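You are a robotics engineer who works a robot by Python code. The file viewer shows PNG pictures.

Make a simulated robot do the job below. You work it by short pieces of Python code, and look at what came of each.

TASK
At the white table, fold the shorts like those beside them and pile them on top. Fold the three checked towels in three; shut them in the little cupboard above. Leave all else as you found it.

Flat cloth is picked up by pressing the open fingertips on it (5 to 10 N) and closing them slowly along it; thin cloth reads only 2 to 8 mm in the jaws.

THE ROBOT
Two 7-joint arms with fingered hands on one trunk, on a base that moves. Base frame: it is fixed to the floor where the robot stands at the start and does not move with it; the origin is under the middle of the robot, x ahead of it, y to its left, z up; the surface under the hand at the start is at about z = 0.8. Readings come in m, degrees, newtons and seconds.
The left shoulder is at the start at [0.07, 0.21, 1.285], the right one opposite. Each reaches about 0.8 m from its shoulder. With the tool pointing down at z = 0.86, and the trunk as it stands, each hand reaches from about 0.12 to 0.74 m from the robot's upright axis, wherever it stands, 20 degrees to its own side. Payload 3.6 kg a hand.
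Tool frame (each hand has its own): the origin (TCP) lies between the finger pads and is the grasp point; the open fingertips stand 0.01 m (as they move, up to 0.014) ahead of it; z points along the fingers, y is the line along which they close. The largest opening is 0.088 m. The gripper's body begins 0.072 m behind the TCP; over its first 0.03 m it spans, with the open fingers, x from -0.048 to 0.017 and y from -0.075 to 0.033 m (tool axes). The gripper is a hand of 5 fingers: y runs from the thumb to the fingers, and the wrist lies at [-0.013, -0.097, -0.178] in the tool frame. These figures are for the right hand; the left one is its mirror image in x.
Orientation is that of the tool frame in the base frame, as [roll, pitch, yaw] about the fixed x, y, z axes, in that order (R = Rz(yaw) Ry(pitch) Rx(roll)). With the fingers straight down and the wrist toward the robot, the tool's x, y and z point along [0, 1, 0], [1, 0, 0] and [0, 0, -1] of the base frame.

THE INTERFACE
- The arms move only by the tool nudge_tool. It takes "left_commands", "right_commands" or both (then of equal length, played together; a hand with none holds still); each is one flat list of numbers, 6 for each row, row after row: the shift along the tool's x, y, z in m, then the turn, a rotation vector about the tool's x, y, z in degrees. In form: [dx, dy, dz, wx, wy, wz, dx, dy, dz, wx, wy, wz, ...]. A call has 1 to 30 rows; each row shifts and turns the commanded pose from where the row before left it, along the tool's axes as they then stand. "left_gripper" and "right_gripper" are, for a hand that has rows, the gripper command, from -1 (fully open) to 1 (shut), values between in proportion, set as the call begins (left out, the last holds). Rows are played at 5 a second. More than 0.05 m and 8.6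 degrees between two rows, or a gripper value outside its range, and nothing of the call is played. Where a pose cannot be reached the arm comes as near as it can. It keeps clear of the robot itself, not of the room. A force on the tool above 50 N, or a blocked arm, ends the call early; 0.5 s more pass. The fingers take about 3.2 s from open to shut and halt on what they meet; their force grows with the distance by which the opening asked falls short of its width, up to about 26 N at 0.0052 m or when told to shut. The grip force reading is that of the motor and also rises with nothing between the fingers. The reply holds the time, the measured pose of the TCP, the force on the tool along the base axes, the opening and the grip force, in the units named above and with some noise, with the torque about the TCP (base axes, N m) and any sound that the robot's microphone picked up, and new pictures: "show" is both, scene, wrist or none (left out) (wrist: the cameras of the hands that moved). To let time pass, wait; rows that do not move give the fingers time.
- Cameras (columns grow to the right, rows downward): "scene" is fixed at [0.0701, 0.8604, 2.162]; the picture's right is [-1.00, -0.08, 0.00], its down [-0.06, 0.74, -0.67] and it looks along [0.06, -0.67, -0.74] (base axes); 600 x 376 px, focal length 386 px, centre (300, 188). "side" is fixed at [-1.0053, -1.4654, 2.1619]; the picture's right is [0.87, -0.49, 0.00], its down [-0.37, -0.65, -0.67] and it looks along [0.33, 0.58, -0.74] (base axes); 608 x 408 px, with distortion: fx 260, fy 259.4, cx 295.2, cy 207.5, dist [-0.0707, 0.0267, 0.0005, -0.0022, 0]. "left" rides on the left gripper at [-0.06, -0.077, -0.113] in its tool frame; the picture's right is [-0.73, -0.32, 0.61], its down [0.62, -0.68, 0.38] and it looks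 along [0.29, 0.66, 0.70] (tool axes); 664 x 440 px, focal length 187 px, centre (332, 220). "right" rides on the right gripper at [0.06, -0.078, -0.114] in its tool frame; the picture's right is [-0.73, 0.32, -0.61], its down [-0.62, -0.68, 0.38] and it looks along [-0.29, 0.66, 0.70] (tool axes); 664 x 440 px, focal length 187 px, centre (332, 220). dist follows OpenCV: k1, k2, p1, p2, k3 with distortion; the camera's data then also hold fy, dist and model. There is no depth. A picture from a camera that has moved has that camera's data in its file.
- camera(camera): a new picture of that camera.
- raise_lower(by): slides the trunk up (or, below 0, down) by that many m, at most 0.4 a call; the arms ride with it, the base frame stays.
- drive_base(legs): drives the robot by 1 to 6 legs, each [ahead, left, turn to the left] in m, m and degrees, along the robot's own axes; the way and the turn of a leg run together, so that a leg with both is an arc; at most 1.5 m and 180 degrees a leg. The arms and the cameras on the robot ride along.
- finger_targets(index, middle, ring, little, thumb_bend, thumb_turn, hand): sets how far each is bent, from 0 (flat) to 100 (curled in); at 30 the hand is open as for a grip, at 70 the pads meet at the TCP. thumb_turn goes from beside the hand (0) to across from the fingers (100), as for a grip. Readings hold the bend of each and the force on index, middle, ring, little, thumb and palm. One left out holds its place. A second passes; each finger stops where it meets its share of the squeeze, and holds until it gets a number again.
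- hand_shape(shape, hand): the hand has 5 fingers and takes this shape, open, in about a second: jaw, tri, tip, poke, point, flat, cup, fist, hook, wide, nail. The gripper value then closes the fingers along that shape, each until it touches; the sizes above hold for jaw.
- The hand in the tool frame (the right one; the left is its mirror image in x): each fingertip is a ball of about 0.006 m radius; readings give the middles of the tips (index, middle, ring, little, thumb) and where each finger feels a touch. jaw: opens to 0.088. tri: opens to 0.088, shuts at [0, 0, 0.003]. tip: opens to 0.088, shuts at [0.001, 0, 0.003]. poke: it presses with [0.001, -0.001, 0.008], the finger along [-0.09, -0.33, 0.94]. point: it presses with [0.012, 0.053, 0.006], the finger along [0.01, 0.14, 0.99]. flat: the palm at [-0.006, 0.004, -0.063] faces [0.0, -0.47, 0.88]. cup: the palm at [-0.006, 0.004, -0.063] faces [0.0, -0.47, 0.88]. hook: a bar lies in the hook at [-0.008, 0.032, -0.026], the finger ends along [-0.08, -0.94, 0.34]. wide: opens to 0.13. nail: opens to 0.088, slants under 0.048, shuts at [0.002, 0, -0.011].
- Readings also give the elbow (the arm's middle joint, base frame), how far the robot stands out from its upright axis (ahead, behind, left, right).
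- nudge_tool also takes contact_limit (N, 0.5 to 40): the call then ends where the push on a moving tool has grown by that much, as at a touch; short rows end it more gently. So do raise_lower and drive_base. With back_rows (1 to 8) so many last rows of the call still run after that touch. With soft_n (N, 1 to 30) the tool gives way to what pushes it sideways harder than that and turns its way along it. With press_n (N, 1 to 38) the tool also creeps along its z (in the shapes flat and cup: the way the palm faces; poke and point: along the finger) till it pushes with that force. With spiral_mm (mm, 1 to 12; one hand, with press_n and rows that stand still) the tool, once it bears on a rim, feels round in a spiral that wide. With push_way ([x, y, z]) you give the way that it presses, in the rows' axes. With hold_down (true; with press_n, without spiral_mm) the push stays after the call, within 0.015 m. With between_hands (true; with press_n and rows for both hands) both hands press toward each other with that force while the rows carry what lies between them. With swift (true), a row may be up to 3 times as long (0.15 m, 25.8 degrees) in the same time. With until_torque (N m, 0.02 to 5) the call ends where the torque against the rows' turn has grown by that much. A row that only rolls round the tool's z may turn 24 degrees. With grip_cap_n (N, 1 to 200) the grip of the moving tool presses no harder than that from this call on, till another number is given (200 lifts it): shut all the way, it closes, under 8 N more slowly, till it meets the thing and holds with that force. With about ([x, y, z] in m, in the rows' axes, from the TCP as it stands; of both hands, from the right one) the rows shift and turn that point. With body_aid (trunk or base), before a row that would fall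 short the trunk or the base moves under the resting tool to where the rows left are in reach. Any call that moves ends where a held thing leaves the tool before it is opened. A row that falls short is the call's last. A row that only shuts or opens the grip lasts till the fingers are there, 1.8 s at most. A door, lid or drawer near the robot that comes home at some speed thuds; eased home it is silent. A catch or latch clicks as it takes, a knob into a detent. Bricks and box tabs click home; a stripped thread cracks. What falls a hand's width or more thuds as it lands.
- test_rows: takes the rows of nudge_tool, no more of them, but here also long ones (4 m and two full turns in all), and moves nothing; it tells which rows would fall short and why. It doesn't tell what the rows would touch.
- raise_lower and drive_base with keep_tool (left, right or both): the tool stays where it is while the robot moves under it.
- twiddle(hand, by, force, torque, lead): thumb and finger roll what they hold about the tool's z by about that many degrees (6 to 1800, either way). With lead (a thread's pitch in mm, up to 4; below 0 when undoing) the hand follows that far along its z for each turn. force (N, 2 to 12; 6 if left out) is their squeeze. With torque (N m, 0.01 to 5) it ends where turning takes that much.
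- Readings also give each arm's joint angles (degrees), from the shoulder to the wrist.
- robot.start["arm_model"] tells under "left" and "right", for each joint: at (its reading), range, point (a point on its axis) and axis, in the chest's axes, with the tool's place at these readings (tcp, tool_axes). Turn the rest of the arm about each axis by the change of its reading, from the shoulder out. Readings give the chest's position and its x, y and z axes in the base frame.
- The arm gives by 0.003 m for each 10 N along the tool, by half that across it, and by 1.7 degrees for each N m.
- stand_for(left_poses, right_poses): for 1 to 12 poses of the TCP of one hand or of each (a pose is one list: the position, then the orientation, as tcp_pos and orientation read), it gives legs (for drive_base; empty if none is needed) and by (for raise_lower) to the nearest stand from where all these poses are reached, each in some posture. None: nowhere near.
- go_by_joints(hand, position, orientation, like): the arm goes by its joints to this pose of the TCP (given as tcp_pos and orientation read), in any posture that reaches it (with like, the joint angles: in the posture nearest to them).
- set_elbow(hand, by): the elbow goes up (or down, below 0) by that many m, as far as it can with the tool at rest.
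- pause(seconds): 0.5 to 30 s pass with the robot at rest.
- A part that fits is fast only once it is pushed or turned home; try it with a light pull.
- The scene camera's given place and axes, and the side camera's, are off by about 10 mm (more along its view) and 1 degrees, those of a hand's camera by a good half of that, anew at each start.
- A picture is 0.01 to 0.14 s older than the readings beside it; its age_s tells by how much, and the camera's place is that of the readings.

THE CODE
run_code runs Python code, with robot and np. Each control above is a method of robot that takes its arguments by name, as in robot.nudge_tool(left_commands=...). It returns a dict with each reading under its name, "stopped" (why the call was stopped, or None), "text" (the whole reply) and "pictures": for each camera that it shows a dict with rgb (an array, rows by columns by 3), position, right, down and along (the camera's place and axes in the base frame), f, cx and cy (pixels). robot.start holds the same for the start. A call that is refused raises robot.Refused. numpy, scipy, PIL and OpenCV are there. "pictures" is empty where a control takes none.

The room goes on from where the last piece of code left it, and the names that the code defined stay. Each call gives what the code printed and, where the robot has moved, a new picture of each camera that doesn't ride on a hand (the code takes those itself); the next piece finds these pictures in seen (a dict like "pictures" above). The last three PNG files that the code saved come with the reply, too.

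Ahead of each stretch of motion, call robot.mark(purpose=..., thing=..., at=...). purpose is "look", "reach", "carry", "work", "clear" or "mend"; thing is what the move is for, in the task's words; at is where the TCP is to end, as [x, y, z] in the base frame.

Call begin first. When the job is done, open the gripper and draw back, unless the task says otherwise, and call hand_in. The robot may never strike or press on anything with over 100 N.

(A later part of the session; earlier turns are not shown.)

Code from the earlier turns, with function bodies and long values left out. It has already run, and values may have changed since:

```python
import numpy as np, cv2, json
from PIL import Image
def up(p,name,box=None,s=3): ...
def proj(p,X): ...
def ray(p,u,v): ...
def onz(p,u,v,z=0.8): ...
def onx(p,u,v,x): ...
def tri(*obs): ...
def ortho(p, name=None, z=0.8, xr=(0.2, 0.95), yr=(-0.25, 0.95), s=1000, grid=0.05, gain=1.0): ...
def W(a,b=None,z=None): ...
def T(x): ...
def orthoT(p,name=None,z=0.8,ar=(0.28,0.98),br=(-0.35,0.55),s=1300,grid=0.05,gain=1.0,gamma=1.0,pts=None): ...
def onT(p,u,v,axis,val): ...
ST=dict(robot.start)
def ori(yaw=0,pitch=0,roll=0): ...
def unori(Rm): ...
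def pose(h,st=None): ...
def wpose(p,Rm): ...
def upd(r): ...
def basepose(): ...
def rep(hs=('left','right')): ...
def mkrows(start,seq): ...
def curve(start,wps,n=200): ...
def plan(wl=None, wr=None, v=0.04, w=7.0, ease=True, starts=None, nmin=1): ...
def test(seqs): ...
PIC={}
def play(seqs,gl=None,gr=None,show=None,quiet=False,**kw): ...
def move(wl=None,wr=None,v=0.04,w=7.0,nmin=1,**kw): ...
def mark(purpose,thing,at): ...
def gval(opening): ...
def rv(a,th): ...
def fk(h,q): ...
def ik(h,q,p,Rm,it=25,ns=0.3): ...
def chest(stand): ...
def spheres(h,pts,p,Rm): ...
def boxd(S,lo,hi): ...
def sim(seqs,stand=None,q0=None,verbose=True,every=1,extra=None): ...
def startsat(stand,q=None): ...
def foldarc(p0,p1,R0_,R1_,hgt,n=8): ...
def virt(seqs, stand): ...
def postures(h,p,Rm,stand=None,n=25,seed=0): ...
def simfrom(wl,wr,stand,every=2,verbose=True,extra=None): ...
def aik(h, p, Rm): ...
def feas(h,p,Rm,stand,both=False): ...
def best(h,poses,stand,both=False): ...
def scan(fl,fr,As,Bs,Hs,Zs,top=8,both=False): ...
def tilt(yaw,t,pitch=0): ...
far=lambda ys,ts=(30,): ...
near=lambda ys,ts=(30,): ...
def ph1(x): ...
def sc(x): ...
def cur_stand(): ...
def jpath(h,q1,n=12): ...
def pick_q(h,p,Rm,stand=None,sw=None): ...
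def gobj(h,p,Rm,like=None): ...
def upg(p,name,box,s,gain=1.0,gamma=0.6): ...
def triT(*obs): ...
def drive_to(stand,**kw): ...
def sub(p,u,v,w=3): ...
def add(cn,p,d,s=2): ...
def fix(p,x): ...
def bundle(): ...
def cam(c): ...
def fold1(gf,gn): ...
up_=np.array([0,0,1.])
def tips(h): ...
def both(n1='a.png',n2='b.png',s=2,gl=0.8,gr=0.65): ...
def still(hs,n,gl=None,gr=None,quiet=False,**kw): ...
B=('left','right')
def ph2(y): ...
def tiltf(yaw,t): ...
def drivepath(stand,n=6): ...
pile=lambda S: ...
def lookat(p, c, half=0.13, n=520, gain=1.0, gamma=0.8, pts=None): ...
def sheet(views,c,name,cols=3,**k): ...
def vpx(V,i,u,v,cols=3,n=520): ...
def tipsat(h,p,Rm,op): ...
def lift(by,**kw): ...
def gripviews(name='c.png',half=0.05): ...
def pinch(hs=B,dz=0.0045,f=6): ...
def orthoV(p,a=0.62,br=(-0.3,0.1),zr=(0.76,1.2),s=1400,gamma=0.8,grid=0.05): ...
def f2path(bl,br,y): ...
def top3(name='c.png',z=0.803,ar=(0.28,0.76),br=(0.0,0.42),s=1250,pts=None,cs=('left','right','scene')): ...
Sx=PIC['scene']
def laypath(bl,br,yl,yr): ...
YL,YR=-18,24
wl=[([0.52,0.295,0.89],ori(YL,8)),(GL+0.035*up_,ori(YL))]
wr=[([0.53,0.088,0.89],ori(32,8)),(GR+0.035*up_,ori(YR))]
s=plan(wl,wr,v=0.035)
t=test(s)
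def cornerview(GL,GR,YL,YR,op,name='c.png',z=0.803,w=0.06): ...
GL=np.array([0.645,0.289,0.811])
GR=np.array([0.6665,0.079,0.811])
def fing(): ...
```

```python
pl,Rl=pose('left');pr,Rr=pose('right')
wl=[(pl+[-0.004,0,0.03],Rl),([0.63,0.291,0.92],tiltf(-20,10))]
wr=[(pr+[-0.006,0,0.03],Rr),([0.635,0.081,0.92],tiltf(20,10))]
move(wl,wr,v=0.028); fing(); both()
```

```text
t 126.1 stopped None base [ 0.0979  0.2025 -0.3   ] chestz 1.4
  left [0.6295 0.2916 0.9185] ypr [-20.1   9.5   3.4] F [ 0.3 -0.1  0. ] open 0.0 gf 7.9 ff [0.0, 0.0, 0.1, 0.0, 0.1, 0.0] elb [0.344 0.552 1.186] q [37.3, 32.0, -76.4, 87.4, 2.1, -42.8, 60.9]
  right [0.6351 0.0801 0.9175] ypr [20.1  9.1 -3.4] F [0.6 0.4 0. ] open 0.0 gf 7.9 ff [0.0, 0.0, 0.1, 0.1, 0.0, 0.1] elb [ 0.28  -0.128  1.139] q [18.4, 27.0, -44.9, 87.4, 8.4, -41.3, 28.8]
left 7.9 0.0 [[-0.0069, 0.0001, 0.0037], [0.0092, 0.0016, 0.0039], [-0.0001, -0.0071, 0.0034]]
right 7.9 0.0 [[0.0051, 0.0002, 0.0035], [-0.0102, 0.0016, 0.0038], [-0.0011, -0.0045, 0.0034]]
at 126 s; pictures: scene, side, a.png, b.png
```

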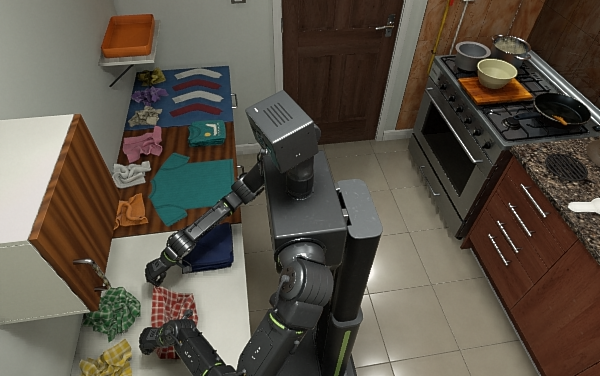

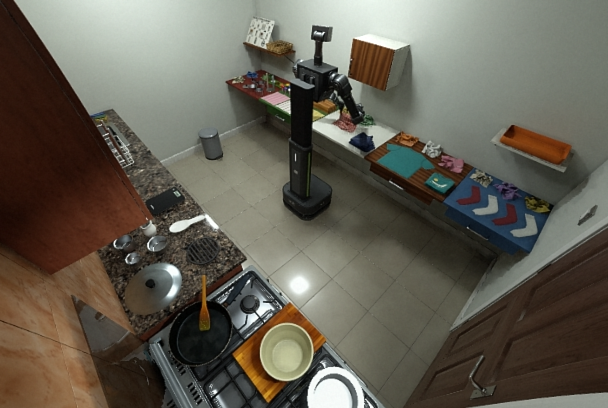

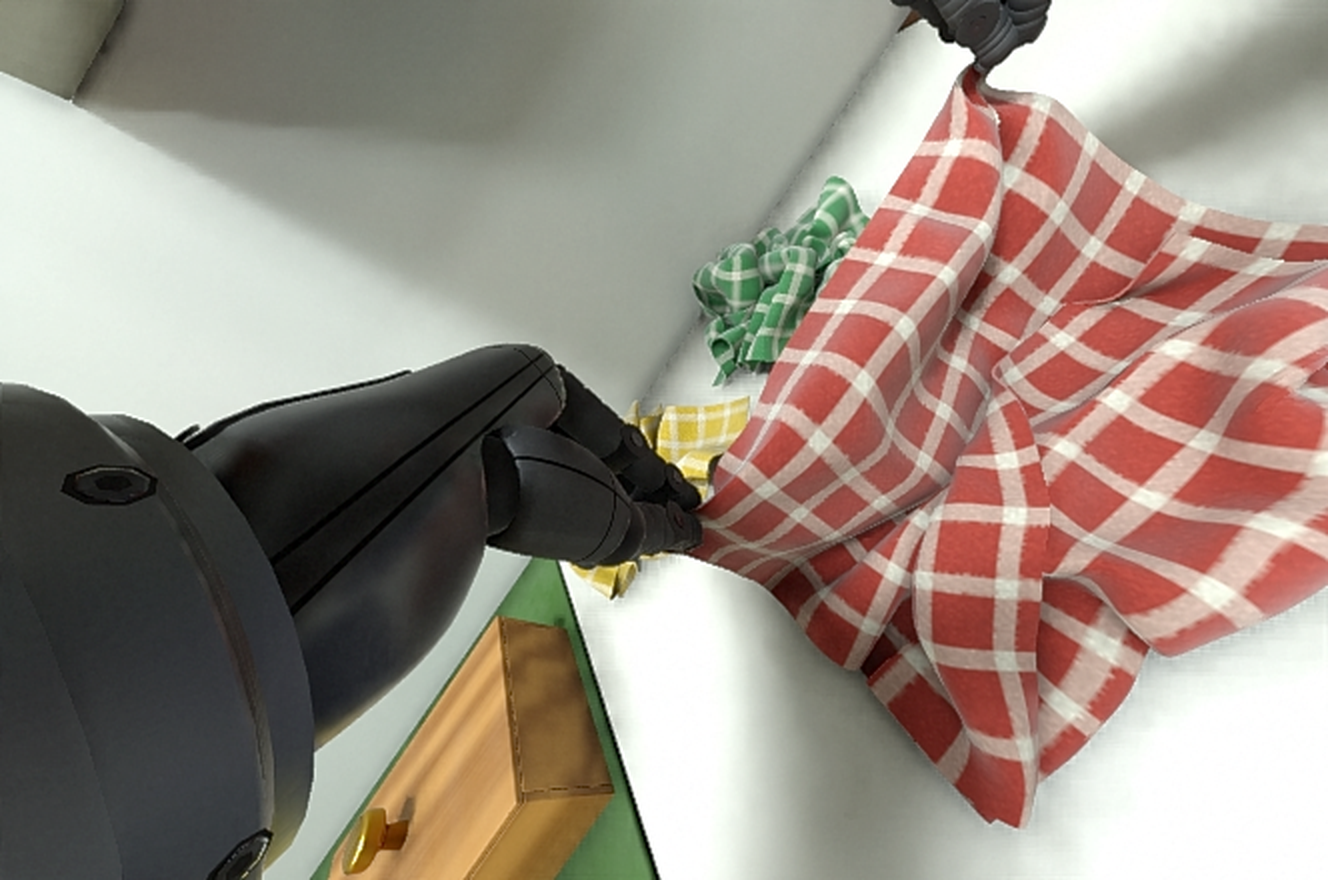

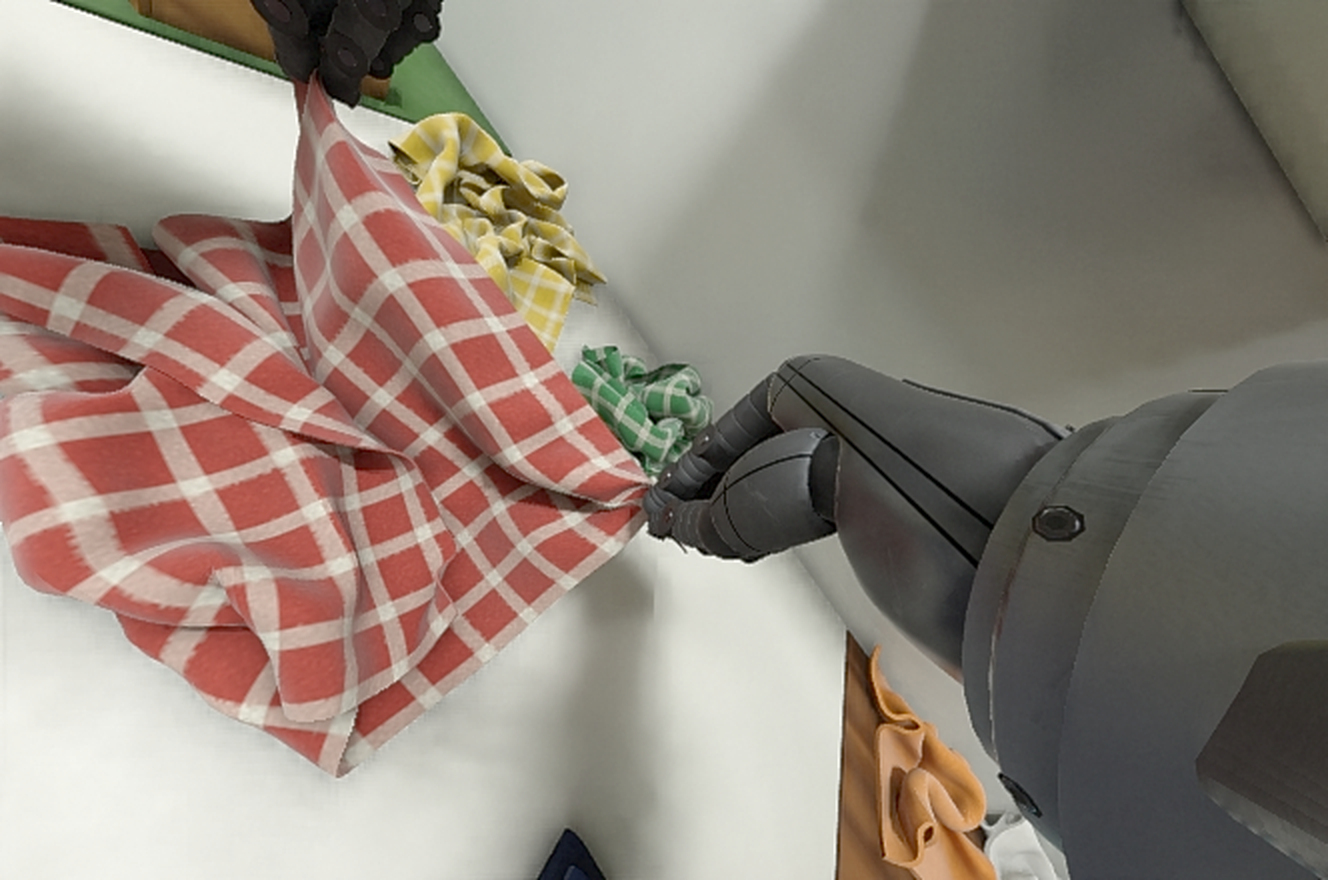

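```python
both()
print(fing())
```

```text
left 7.9 0.0 [[-0.0069, 0.0001, 0.0037], [0.0092, 0.0016, 0.0039], [-0.0001, -0.0071, 0.0034]]
right 7.9 0.0 [[0.0051, 0.0002, 0.0035], [-0.0102, 0.0016, 0.0038], [-0.0011, -0.0045, 0.0034]]
None
at 126 s; pictures: a.png, b.png
```

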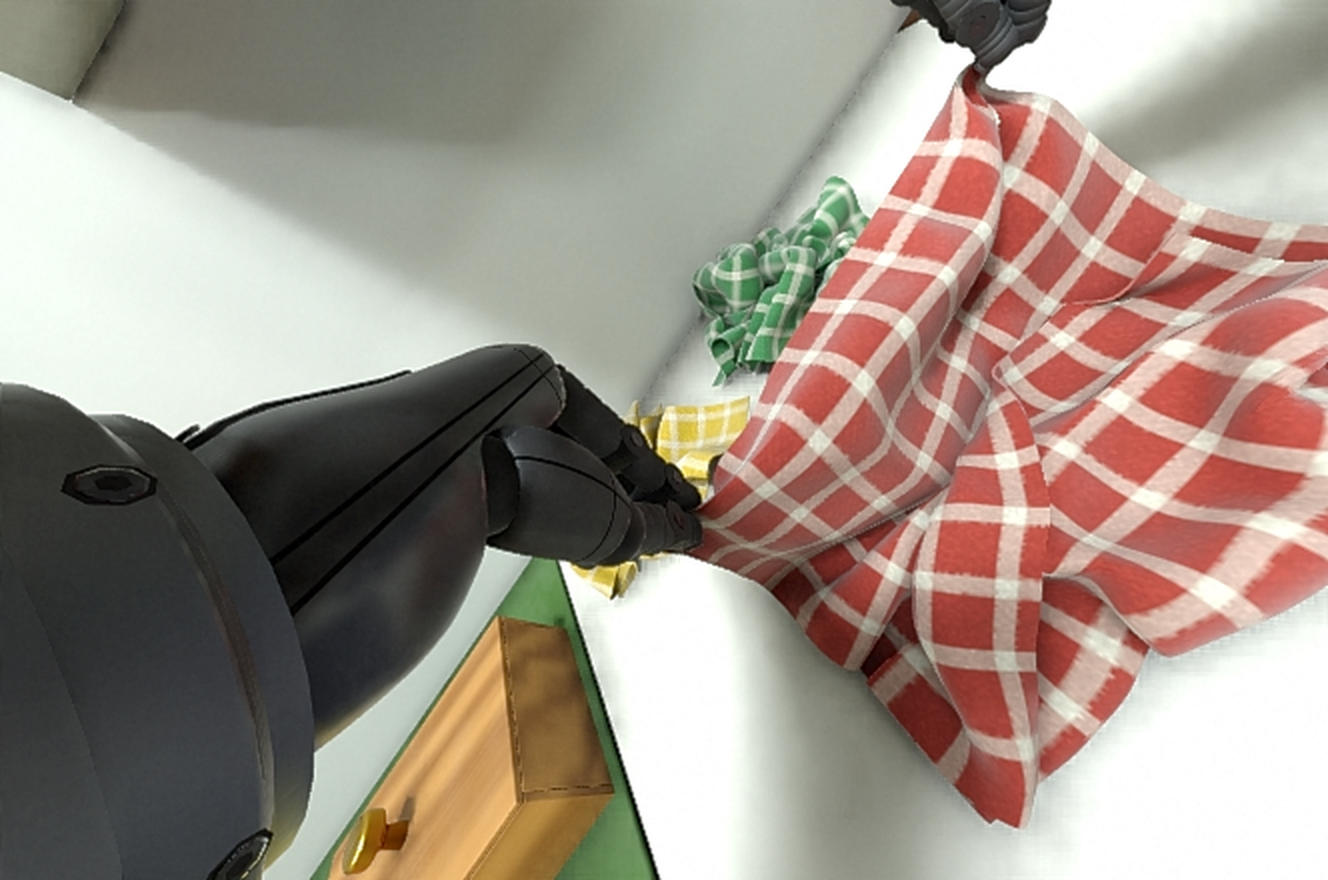

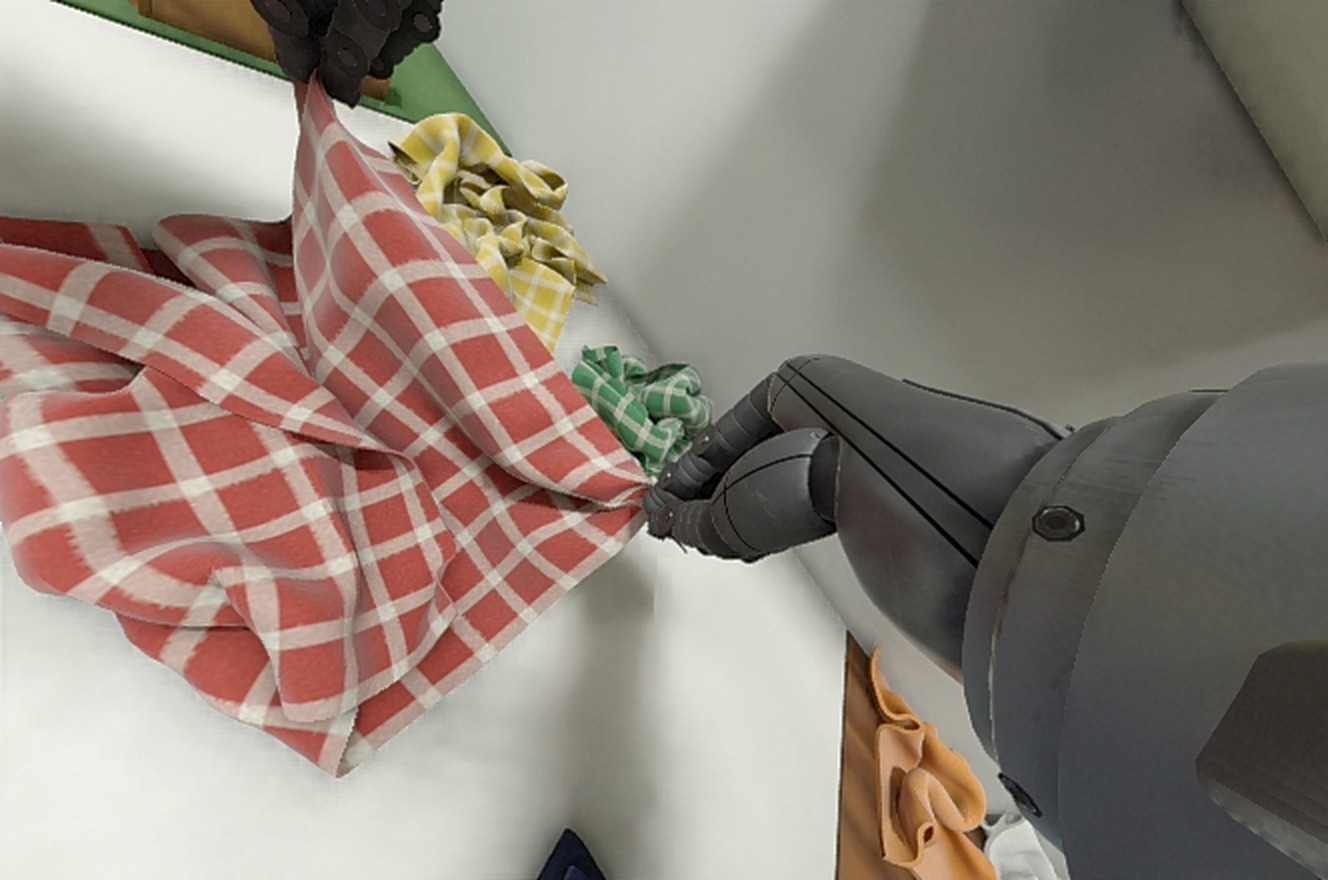

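```python
bl,br=0.292,0.080
prof=[(0.64,1.0,25),(0.645,1.145,50)]
wl=[([a,bl,z],tiltf(-20,t)) for a,z,t in prof]; wr=[([a,br,z],tiltf(20,t)) for a,z,t in prof]
sq=plan(wl,wr,v=0.04,w=7); print(len(sq['left'])); print(test(sq)); res,q=sim(sq,extra=pile)
# handle clearance
c,C=chest(cur_stand())
for h in B:
    p,Rm,pts,_=fk(h,q[h]); p=C@p+c; Rm=C@Rm; S=spheres(h,pts@C.T+c,p,Rm)
    print(h,p.round(3),'handle',boxd(S,[0.635,0.255,1.25],[0.69,0.285,1.40]).round(3),'cup',boxd(S,[0.683,-0.09,1.22],[0.93,0.313,1.545]).round(3))
```

```text
8
every row is in reach
left fingertips at the last pose, as now bent (base frame): [[0.558, 0.433, 1.141], [0.559, 0.449, 1.146], [0.555, 0.463, 1.149], [0.547, 0.473, 1.16], [0.553, 0.442, 1.136]]
right fingertips at the last pose, as now bent (base frame): [[0.606, 0.238, 1.142], [0.613, 0.226, 1.146], [0.615, 0.213, 1.149], [0.613, 0.2, 1.161], [0.606, 0.231, 1.14]]
 err 0.000 margin 25 arms 0.112 cup 0.032 body 0.110 table 0.184 extra 0.132 | qL [ 19.  35. -48. 118. -34. -47.  54.] qR [  8.  29. -32. 119. -26. -37.  37.]
left [0.645 0.292 1.145] handle 0.038 cup 0.029
right [0.645 0.08  1.145] handle 0.163 cup 0.029
at 126 s; pictures: scene, side
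```

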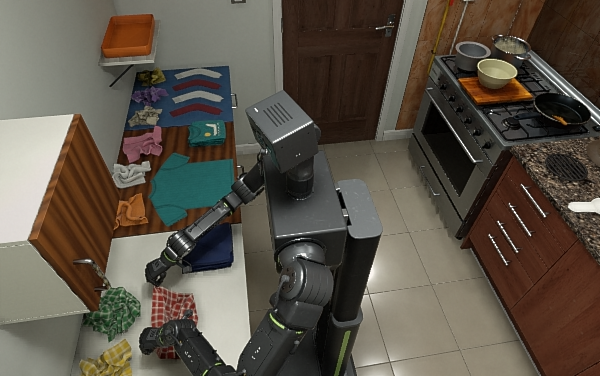

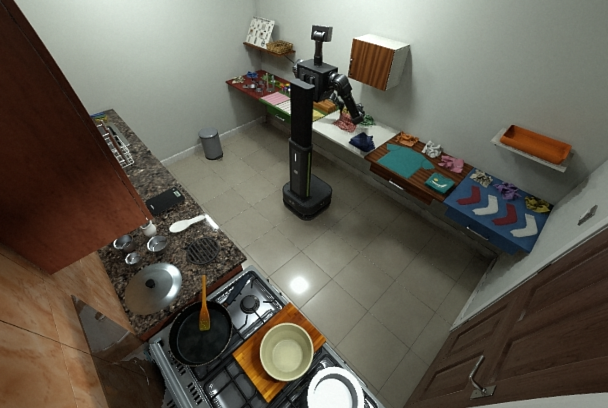

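```python
mark('work','red checked towel',[0.645,0.186,1.145])
play(sq); fing(); both()
Image.fromarray(np.hstack([orthoV(cam('left') if False else PIC['left'],a=0.635,br=(-0.02,0.38),zr=(0.76,1.2)),orthoV(PIC['right'],a=0.635,br=(-0.02,0.38),zr=(0.76,1.2))])).save('c.png')
```

```text
t 128.3 stopped None base [ 0.0979  0.2025 -0.3   ] chestz 1.3998
  left [0.6447 0.2933 1.1448] ypr [-29.4  46.   22.2] F [-1.7 -0.6 -0.1] open 0.0 gf 7.7 ff [0.0, 0.1, 0.0, 0.0, 0.0, 0.0] elb [0.316 0.598 1.2  ] q [33.1, 41.7, -66.1, 118.7, -36.0, -55.3, 68.2]
  right [0.6439 0.0798 1.1451] ypr [ 29.6  45.9 -22.3] F [2.8 1.4 1. ] open 0.0 gf 7.7 ff [0.0, 0.1, 0.0, 0.0, 0.0, 0.1] elb [ 0.226 -0.143  1.129] q [6.1, 29.0, -30.5, 120.4, -25.4, -36.8, 36.0]
left 7.7 0.0 [[-0.0069, 0.0001, 0.0037], [0.0092, 0.0016, 0.0039], [-0.0001, -0.0071, 0.0034]]
right 7.7 0.0 [[0.0051, 0.0002, 0.0035], [-0.0098, -0.0002, 0.0038], [-0.0011, -0.0045, 0.0034]]
at 128 s; pictures: scene, side, a.png, b.png, c.png
```

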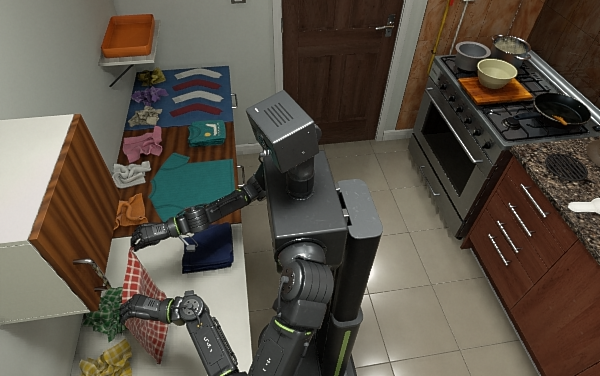

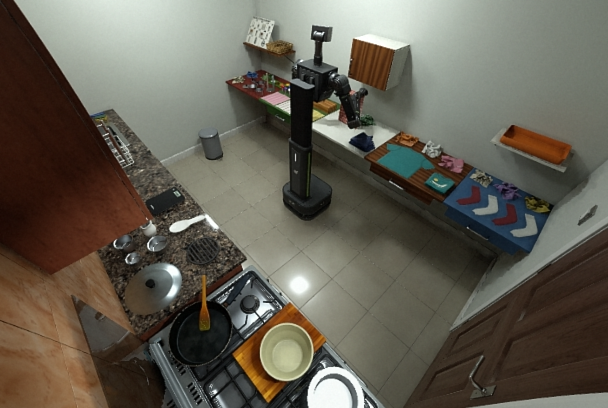

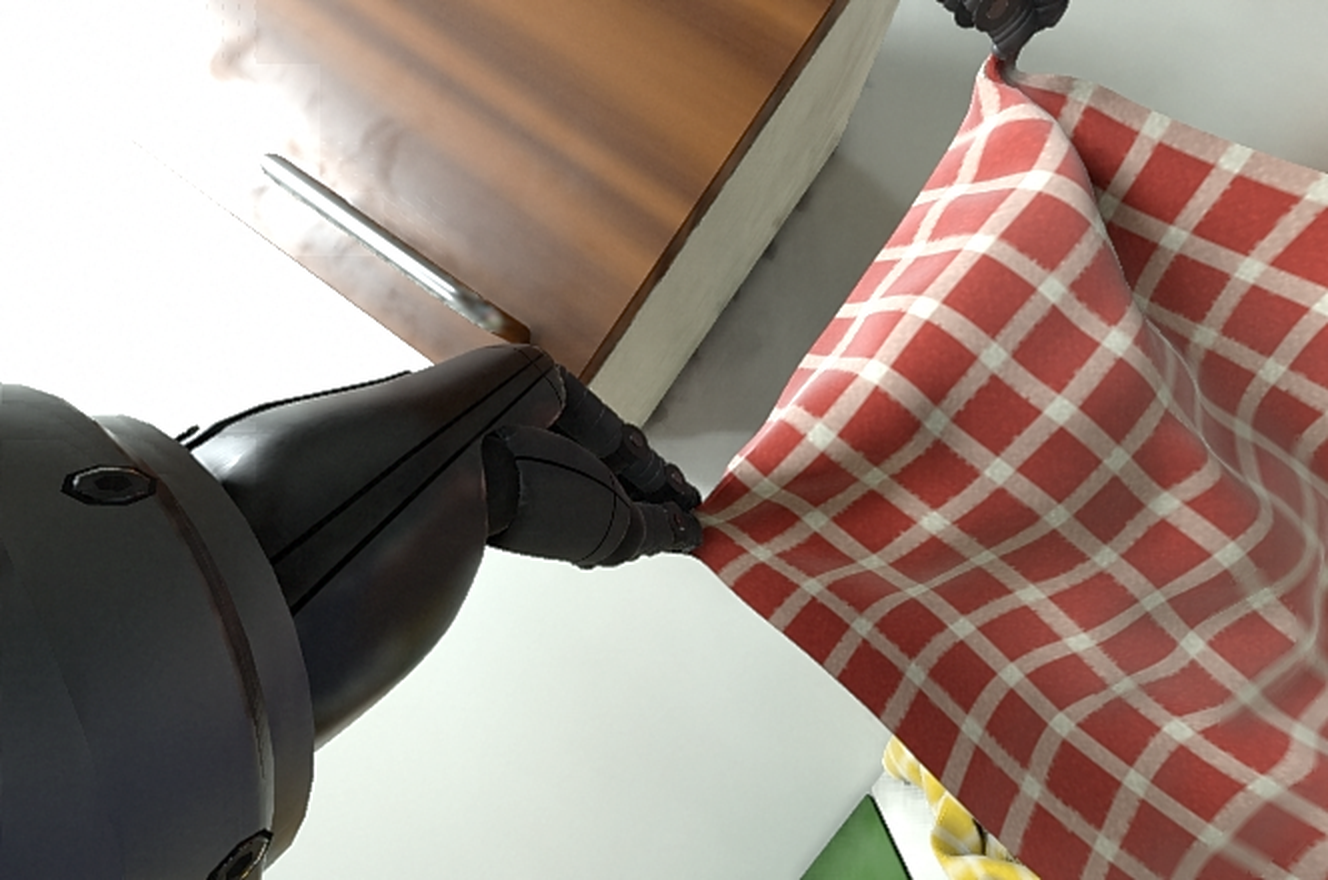

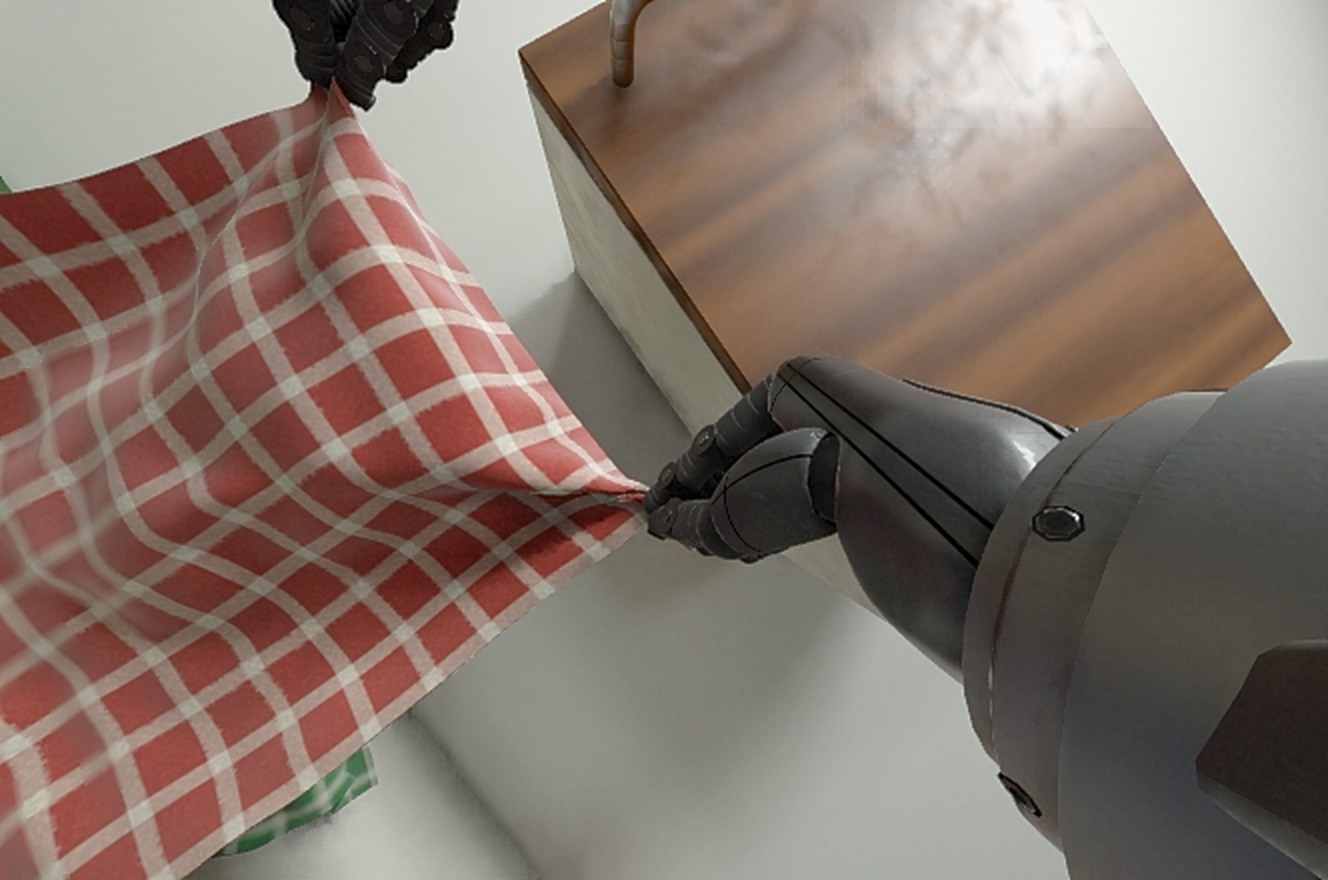

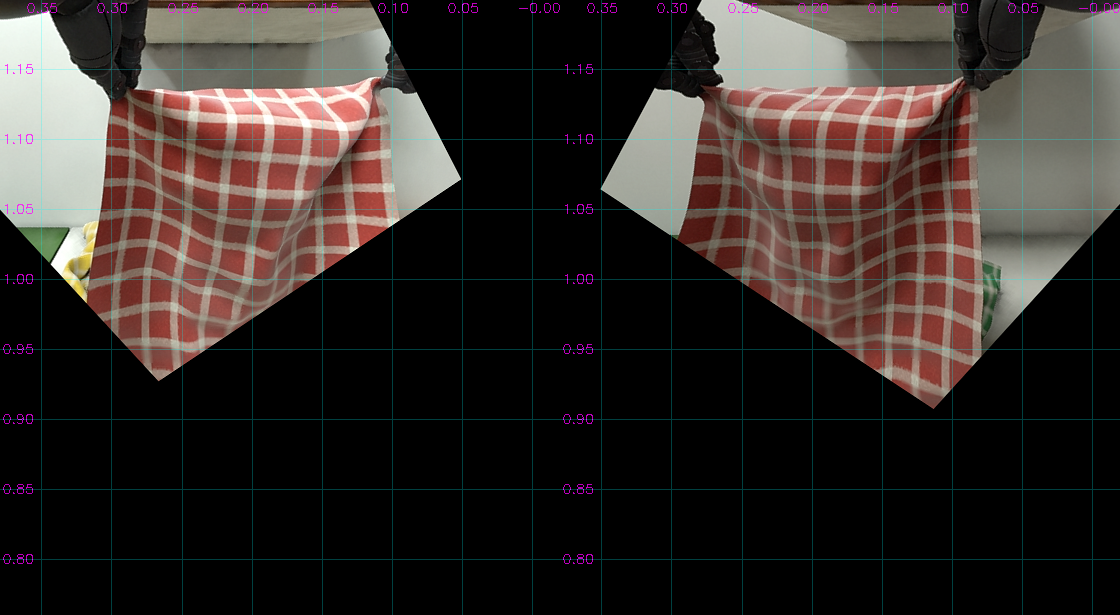

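```python
HL2,HR2=PIC['left'],PIC['right']
s=cam('scene'); sd=cam('side')
V=[lookat(s,[0.63,0.186,0.95],0.25,640),lookat(sd,[0.63,0.186,0.95],0.25,640)]
Image.fromarray(np.hstack([v['rgb'] for v in V])).save('c.png')
Image.fromarray(np.hstack([orthoV(s,a=0.645,br=(-0.02,0.38),zr=(0.76,1.2)),orthoV(sd,a=0.645,br=(-0.02,0.38),zr=(0.76,1.2))])).save('b.png')
```

```text
at 129 s; pictures: c.png, b.png
```

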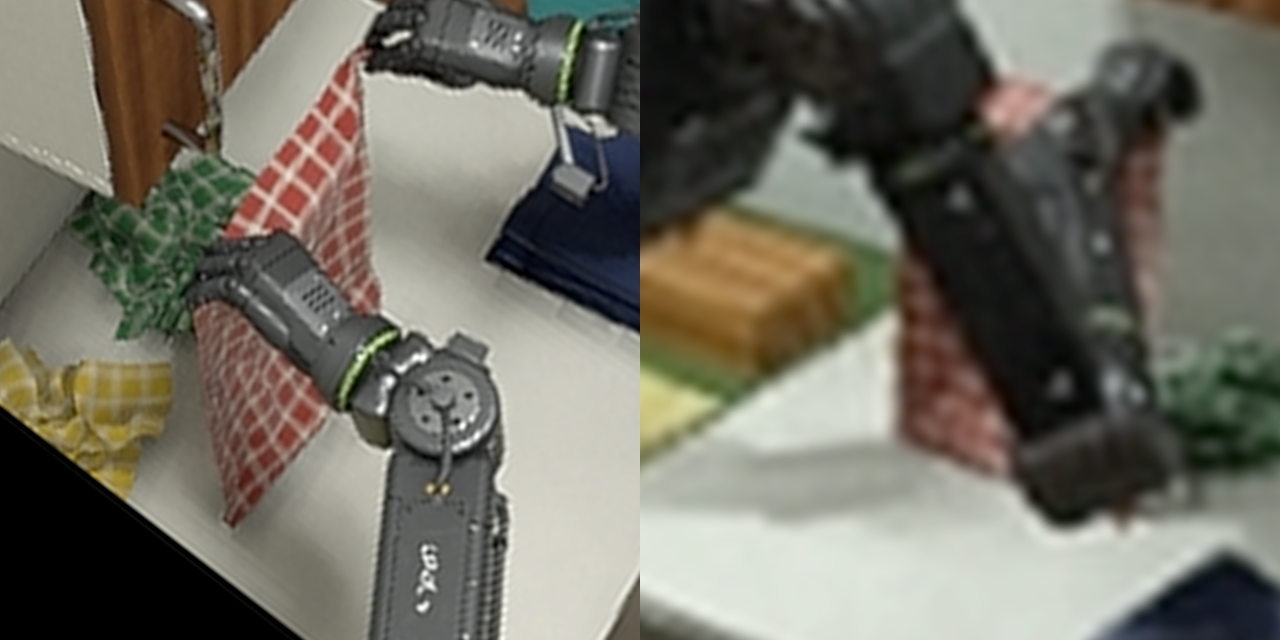

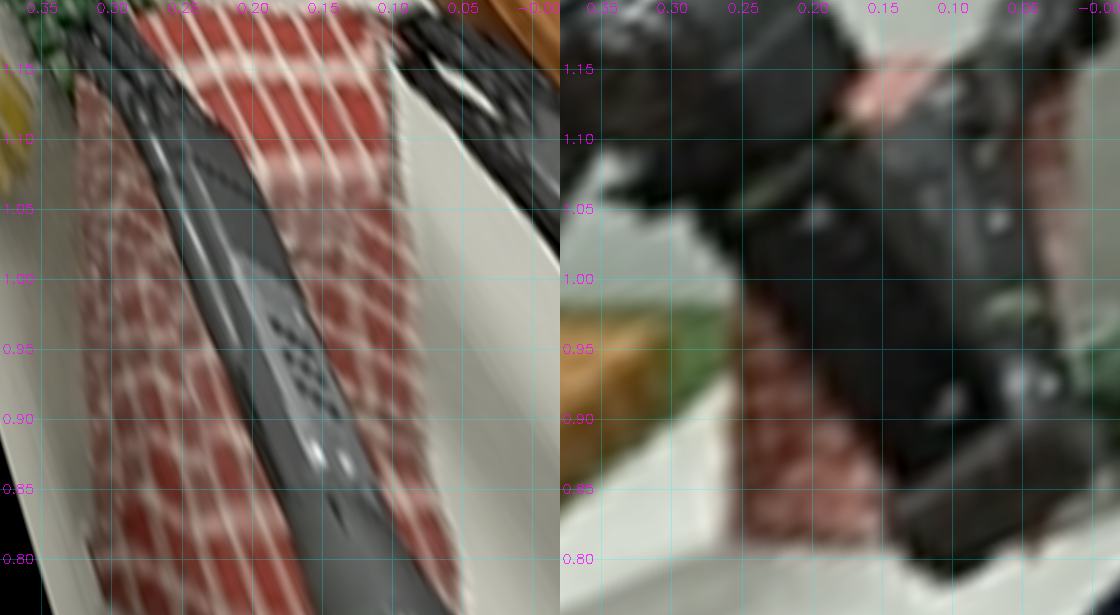

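```python
pile=lambda al: boxd(al,[0.37,-0.245,0.8],[0.58,-0.012,0.875])
bl,br=0.294,0.079
prof=[(0.625,1.112,48),(0.55,1.04,42),(0.45,0.955,32),(0.365,0.905,20)]
wl=[([a,bl,z],tiltf(-20,t)) for a,z,t in prof]; wr=[([a,br,z],tiltf(20,t)) for a,z,t in prof]
sq=plan(wl,wr,v=0.028,w=7); print(len(sq['left'])); t=test(sq); print(t[:200]); res,q=sim(sq,extra=pile)
if t.startswith('every') and res[:,2:].min()>0.005:
    mark('work','red checked towel',[0.365,0.186,0.905])
    play(sq); fing(); both(); top3(ar=(0.28,0.76),br=(0.0,0.40))
```

```text
15
every row is in reach
left fingertips at the last pose, as now bent (base frame): [[0.285, 0.367, 0.901], [0.288, 0.382, 0.902], [0.285, 0.397, 0.906], [0.283, 0.408, 0.918], [0.277, 0.375, 0.898]]
ri
 err 0.000 margin 24 arms 0.115 cup 0.045 body 0.034 table 0.150 extra 0.076 | qL [-20.  38. -56. 115. -56. -47.  73.] qR [-23.  42. -52. 117. -56. -43.  75.]
t 133.8 stopped None base [ 0.0979  0.2025 -0.3   ] chestz 1.3999
  left [0.3657 0.2937 0.9046] ypr [-21.1  18.8   6.8] F [ 0.   0.1 -0.6] open 0.0 gf 8.0 ff [0.1, 0.0, 0.0, 0.0, 0.0, 0.0] elb [0.181 0.604 1.158] q [1.2, 43.6, -81.7, 115.3, -53.3, -61.4, 85.2]
  right [0.3669 0.0805 0.9029] ypr [21. 19. -7.] F [1.6 0.5 0.4] open 0.0 gf 8.5 ff [0.0, 0.0, 0.1, 0.1, 0.1, 0.0] elb [ 0.007 -0.117  1.164] q [-40.2, 23.3, -26.3, 116.0, -49.1, -23.2, 49.7]
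left 8.0 0.0 [[-0.0069, 0.0001, 0.0037], [0.0092, 0.0016, 0.0039], [-0.0001, -0.0071, 0.0034]]
right 8.5 0.0 [[0.0062, 0.0002, 0.0025], [-0.0101, 0.0011, 0.0037], [-0.0011, -0.0045, 0.0034]]
at 134 s; pictures: scene, side, a.png, b.png, c.png
```

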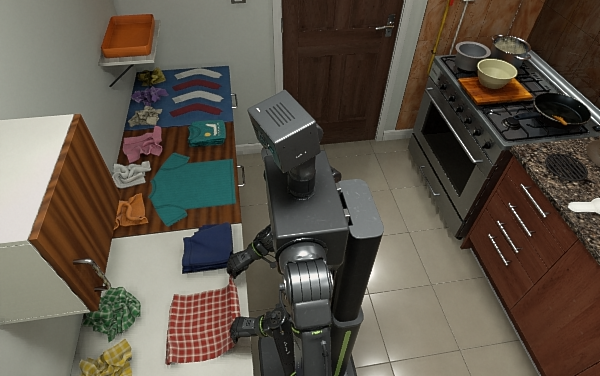

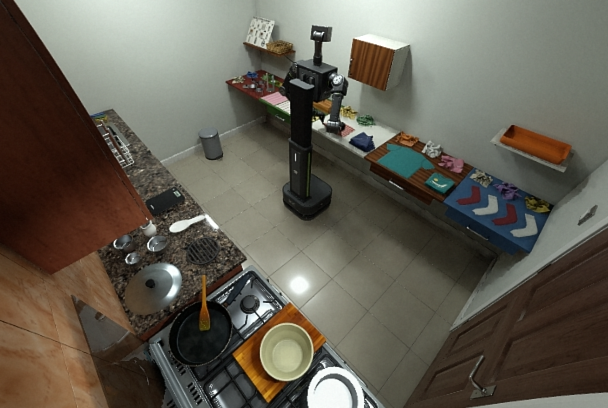

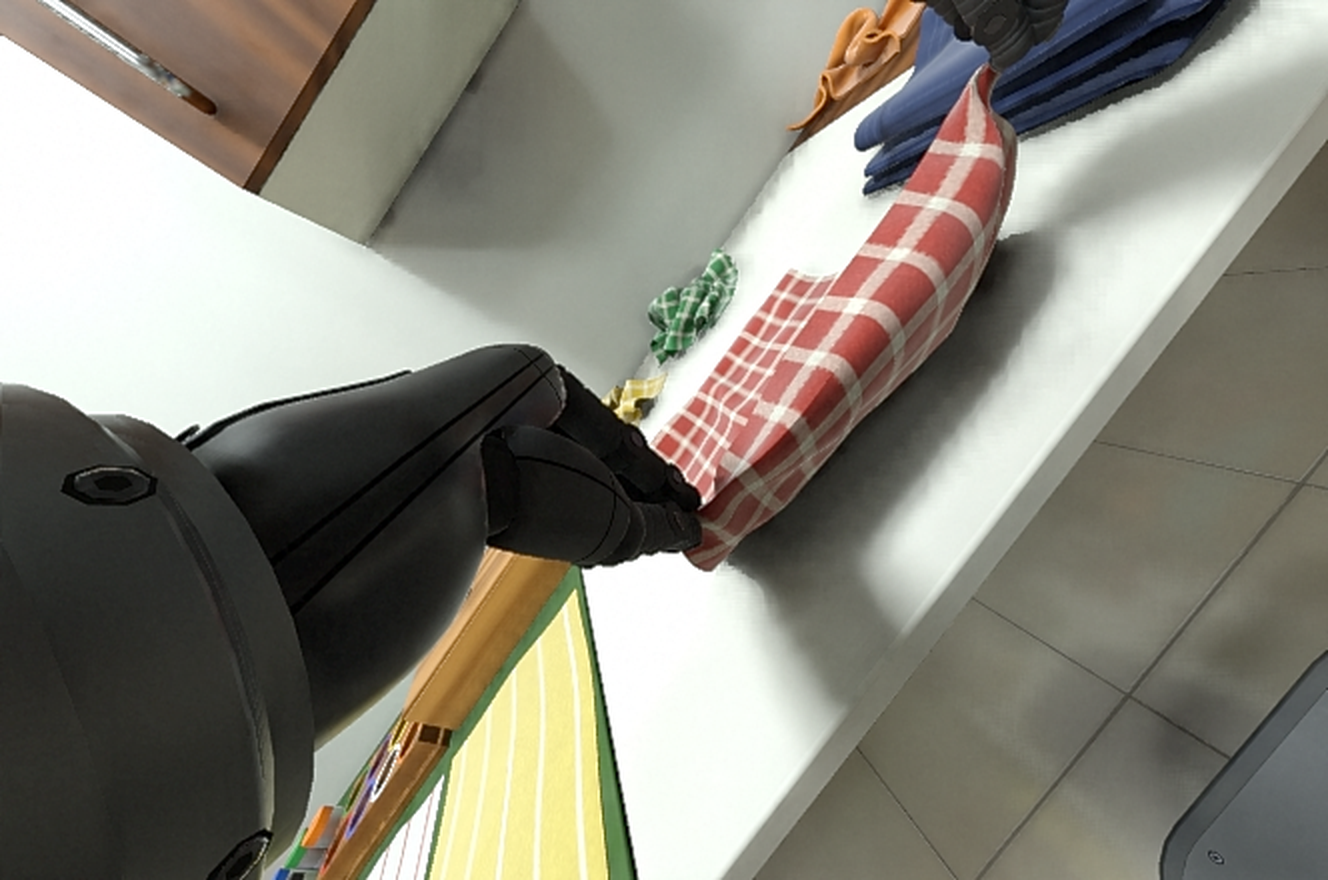

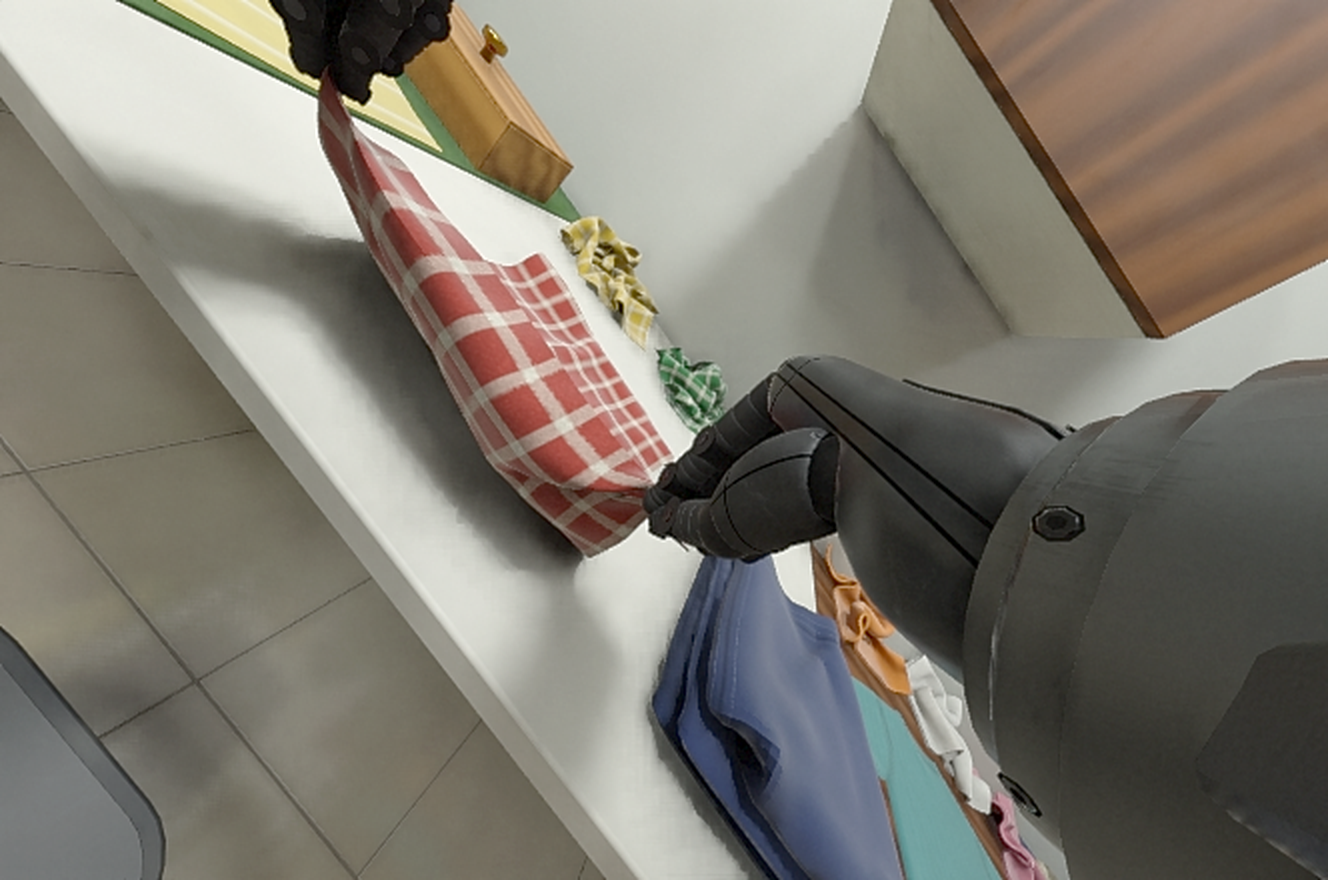

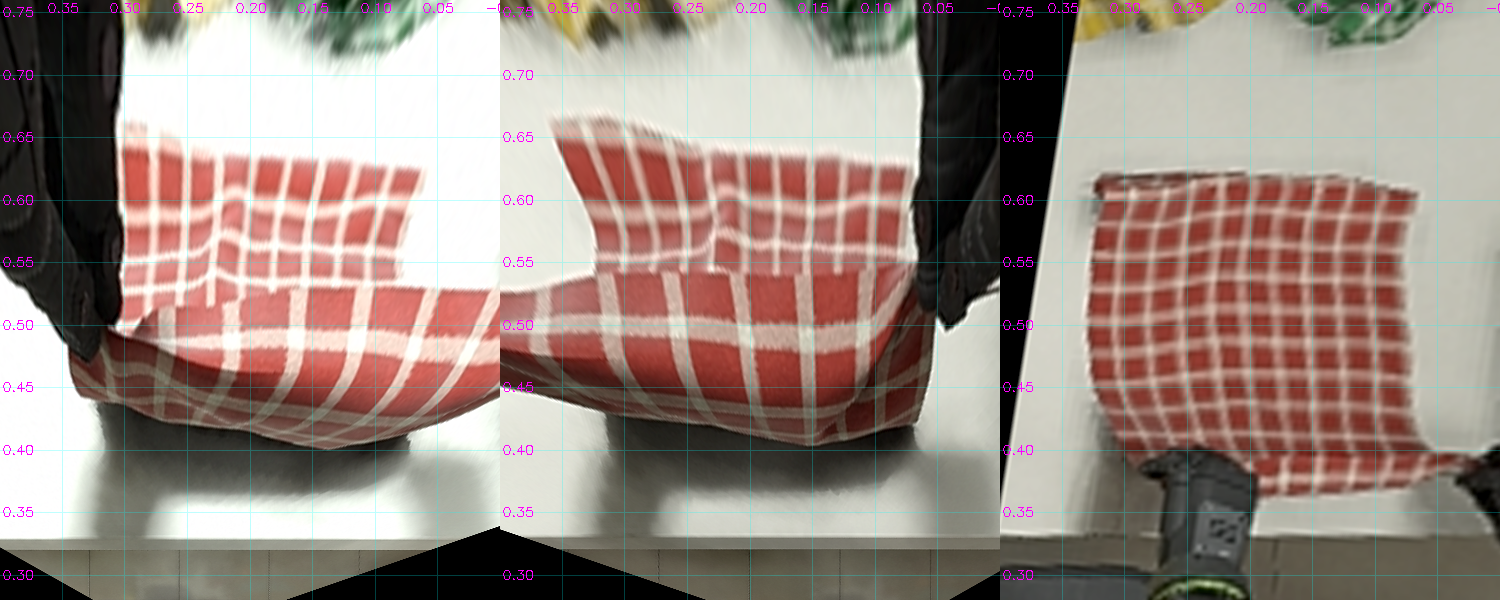

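```python
l,r,s,sd=PIC['left'],PIC['right'],cam('scene'),cam('side')
V=[lookat(x,[0.60,0.25,0.81],0.10,700) for x in (l,r,s)]+[lookat(s,[0.5,0.19,0.81],0.2,700)]
Image.fromarray(np.vstack([np.hstack([V[0]['rgb'],V[1]['rgb']]),np.hstack([V[2]['rgb'],V[3]['rgb']])])).save('c.png')
```

```text
at 134 s; pictures: c.png
```

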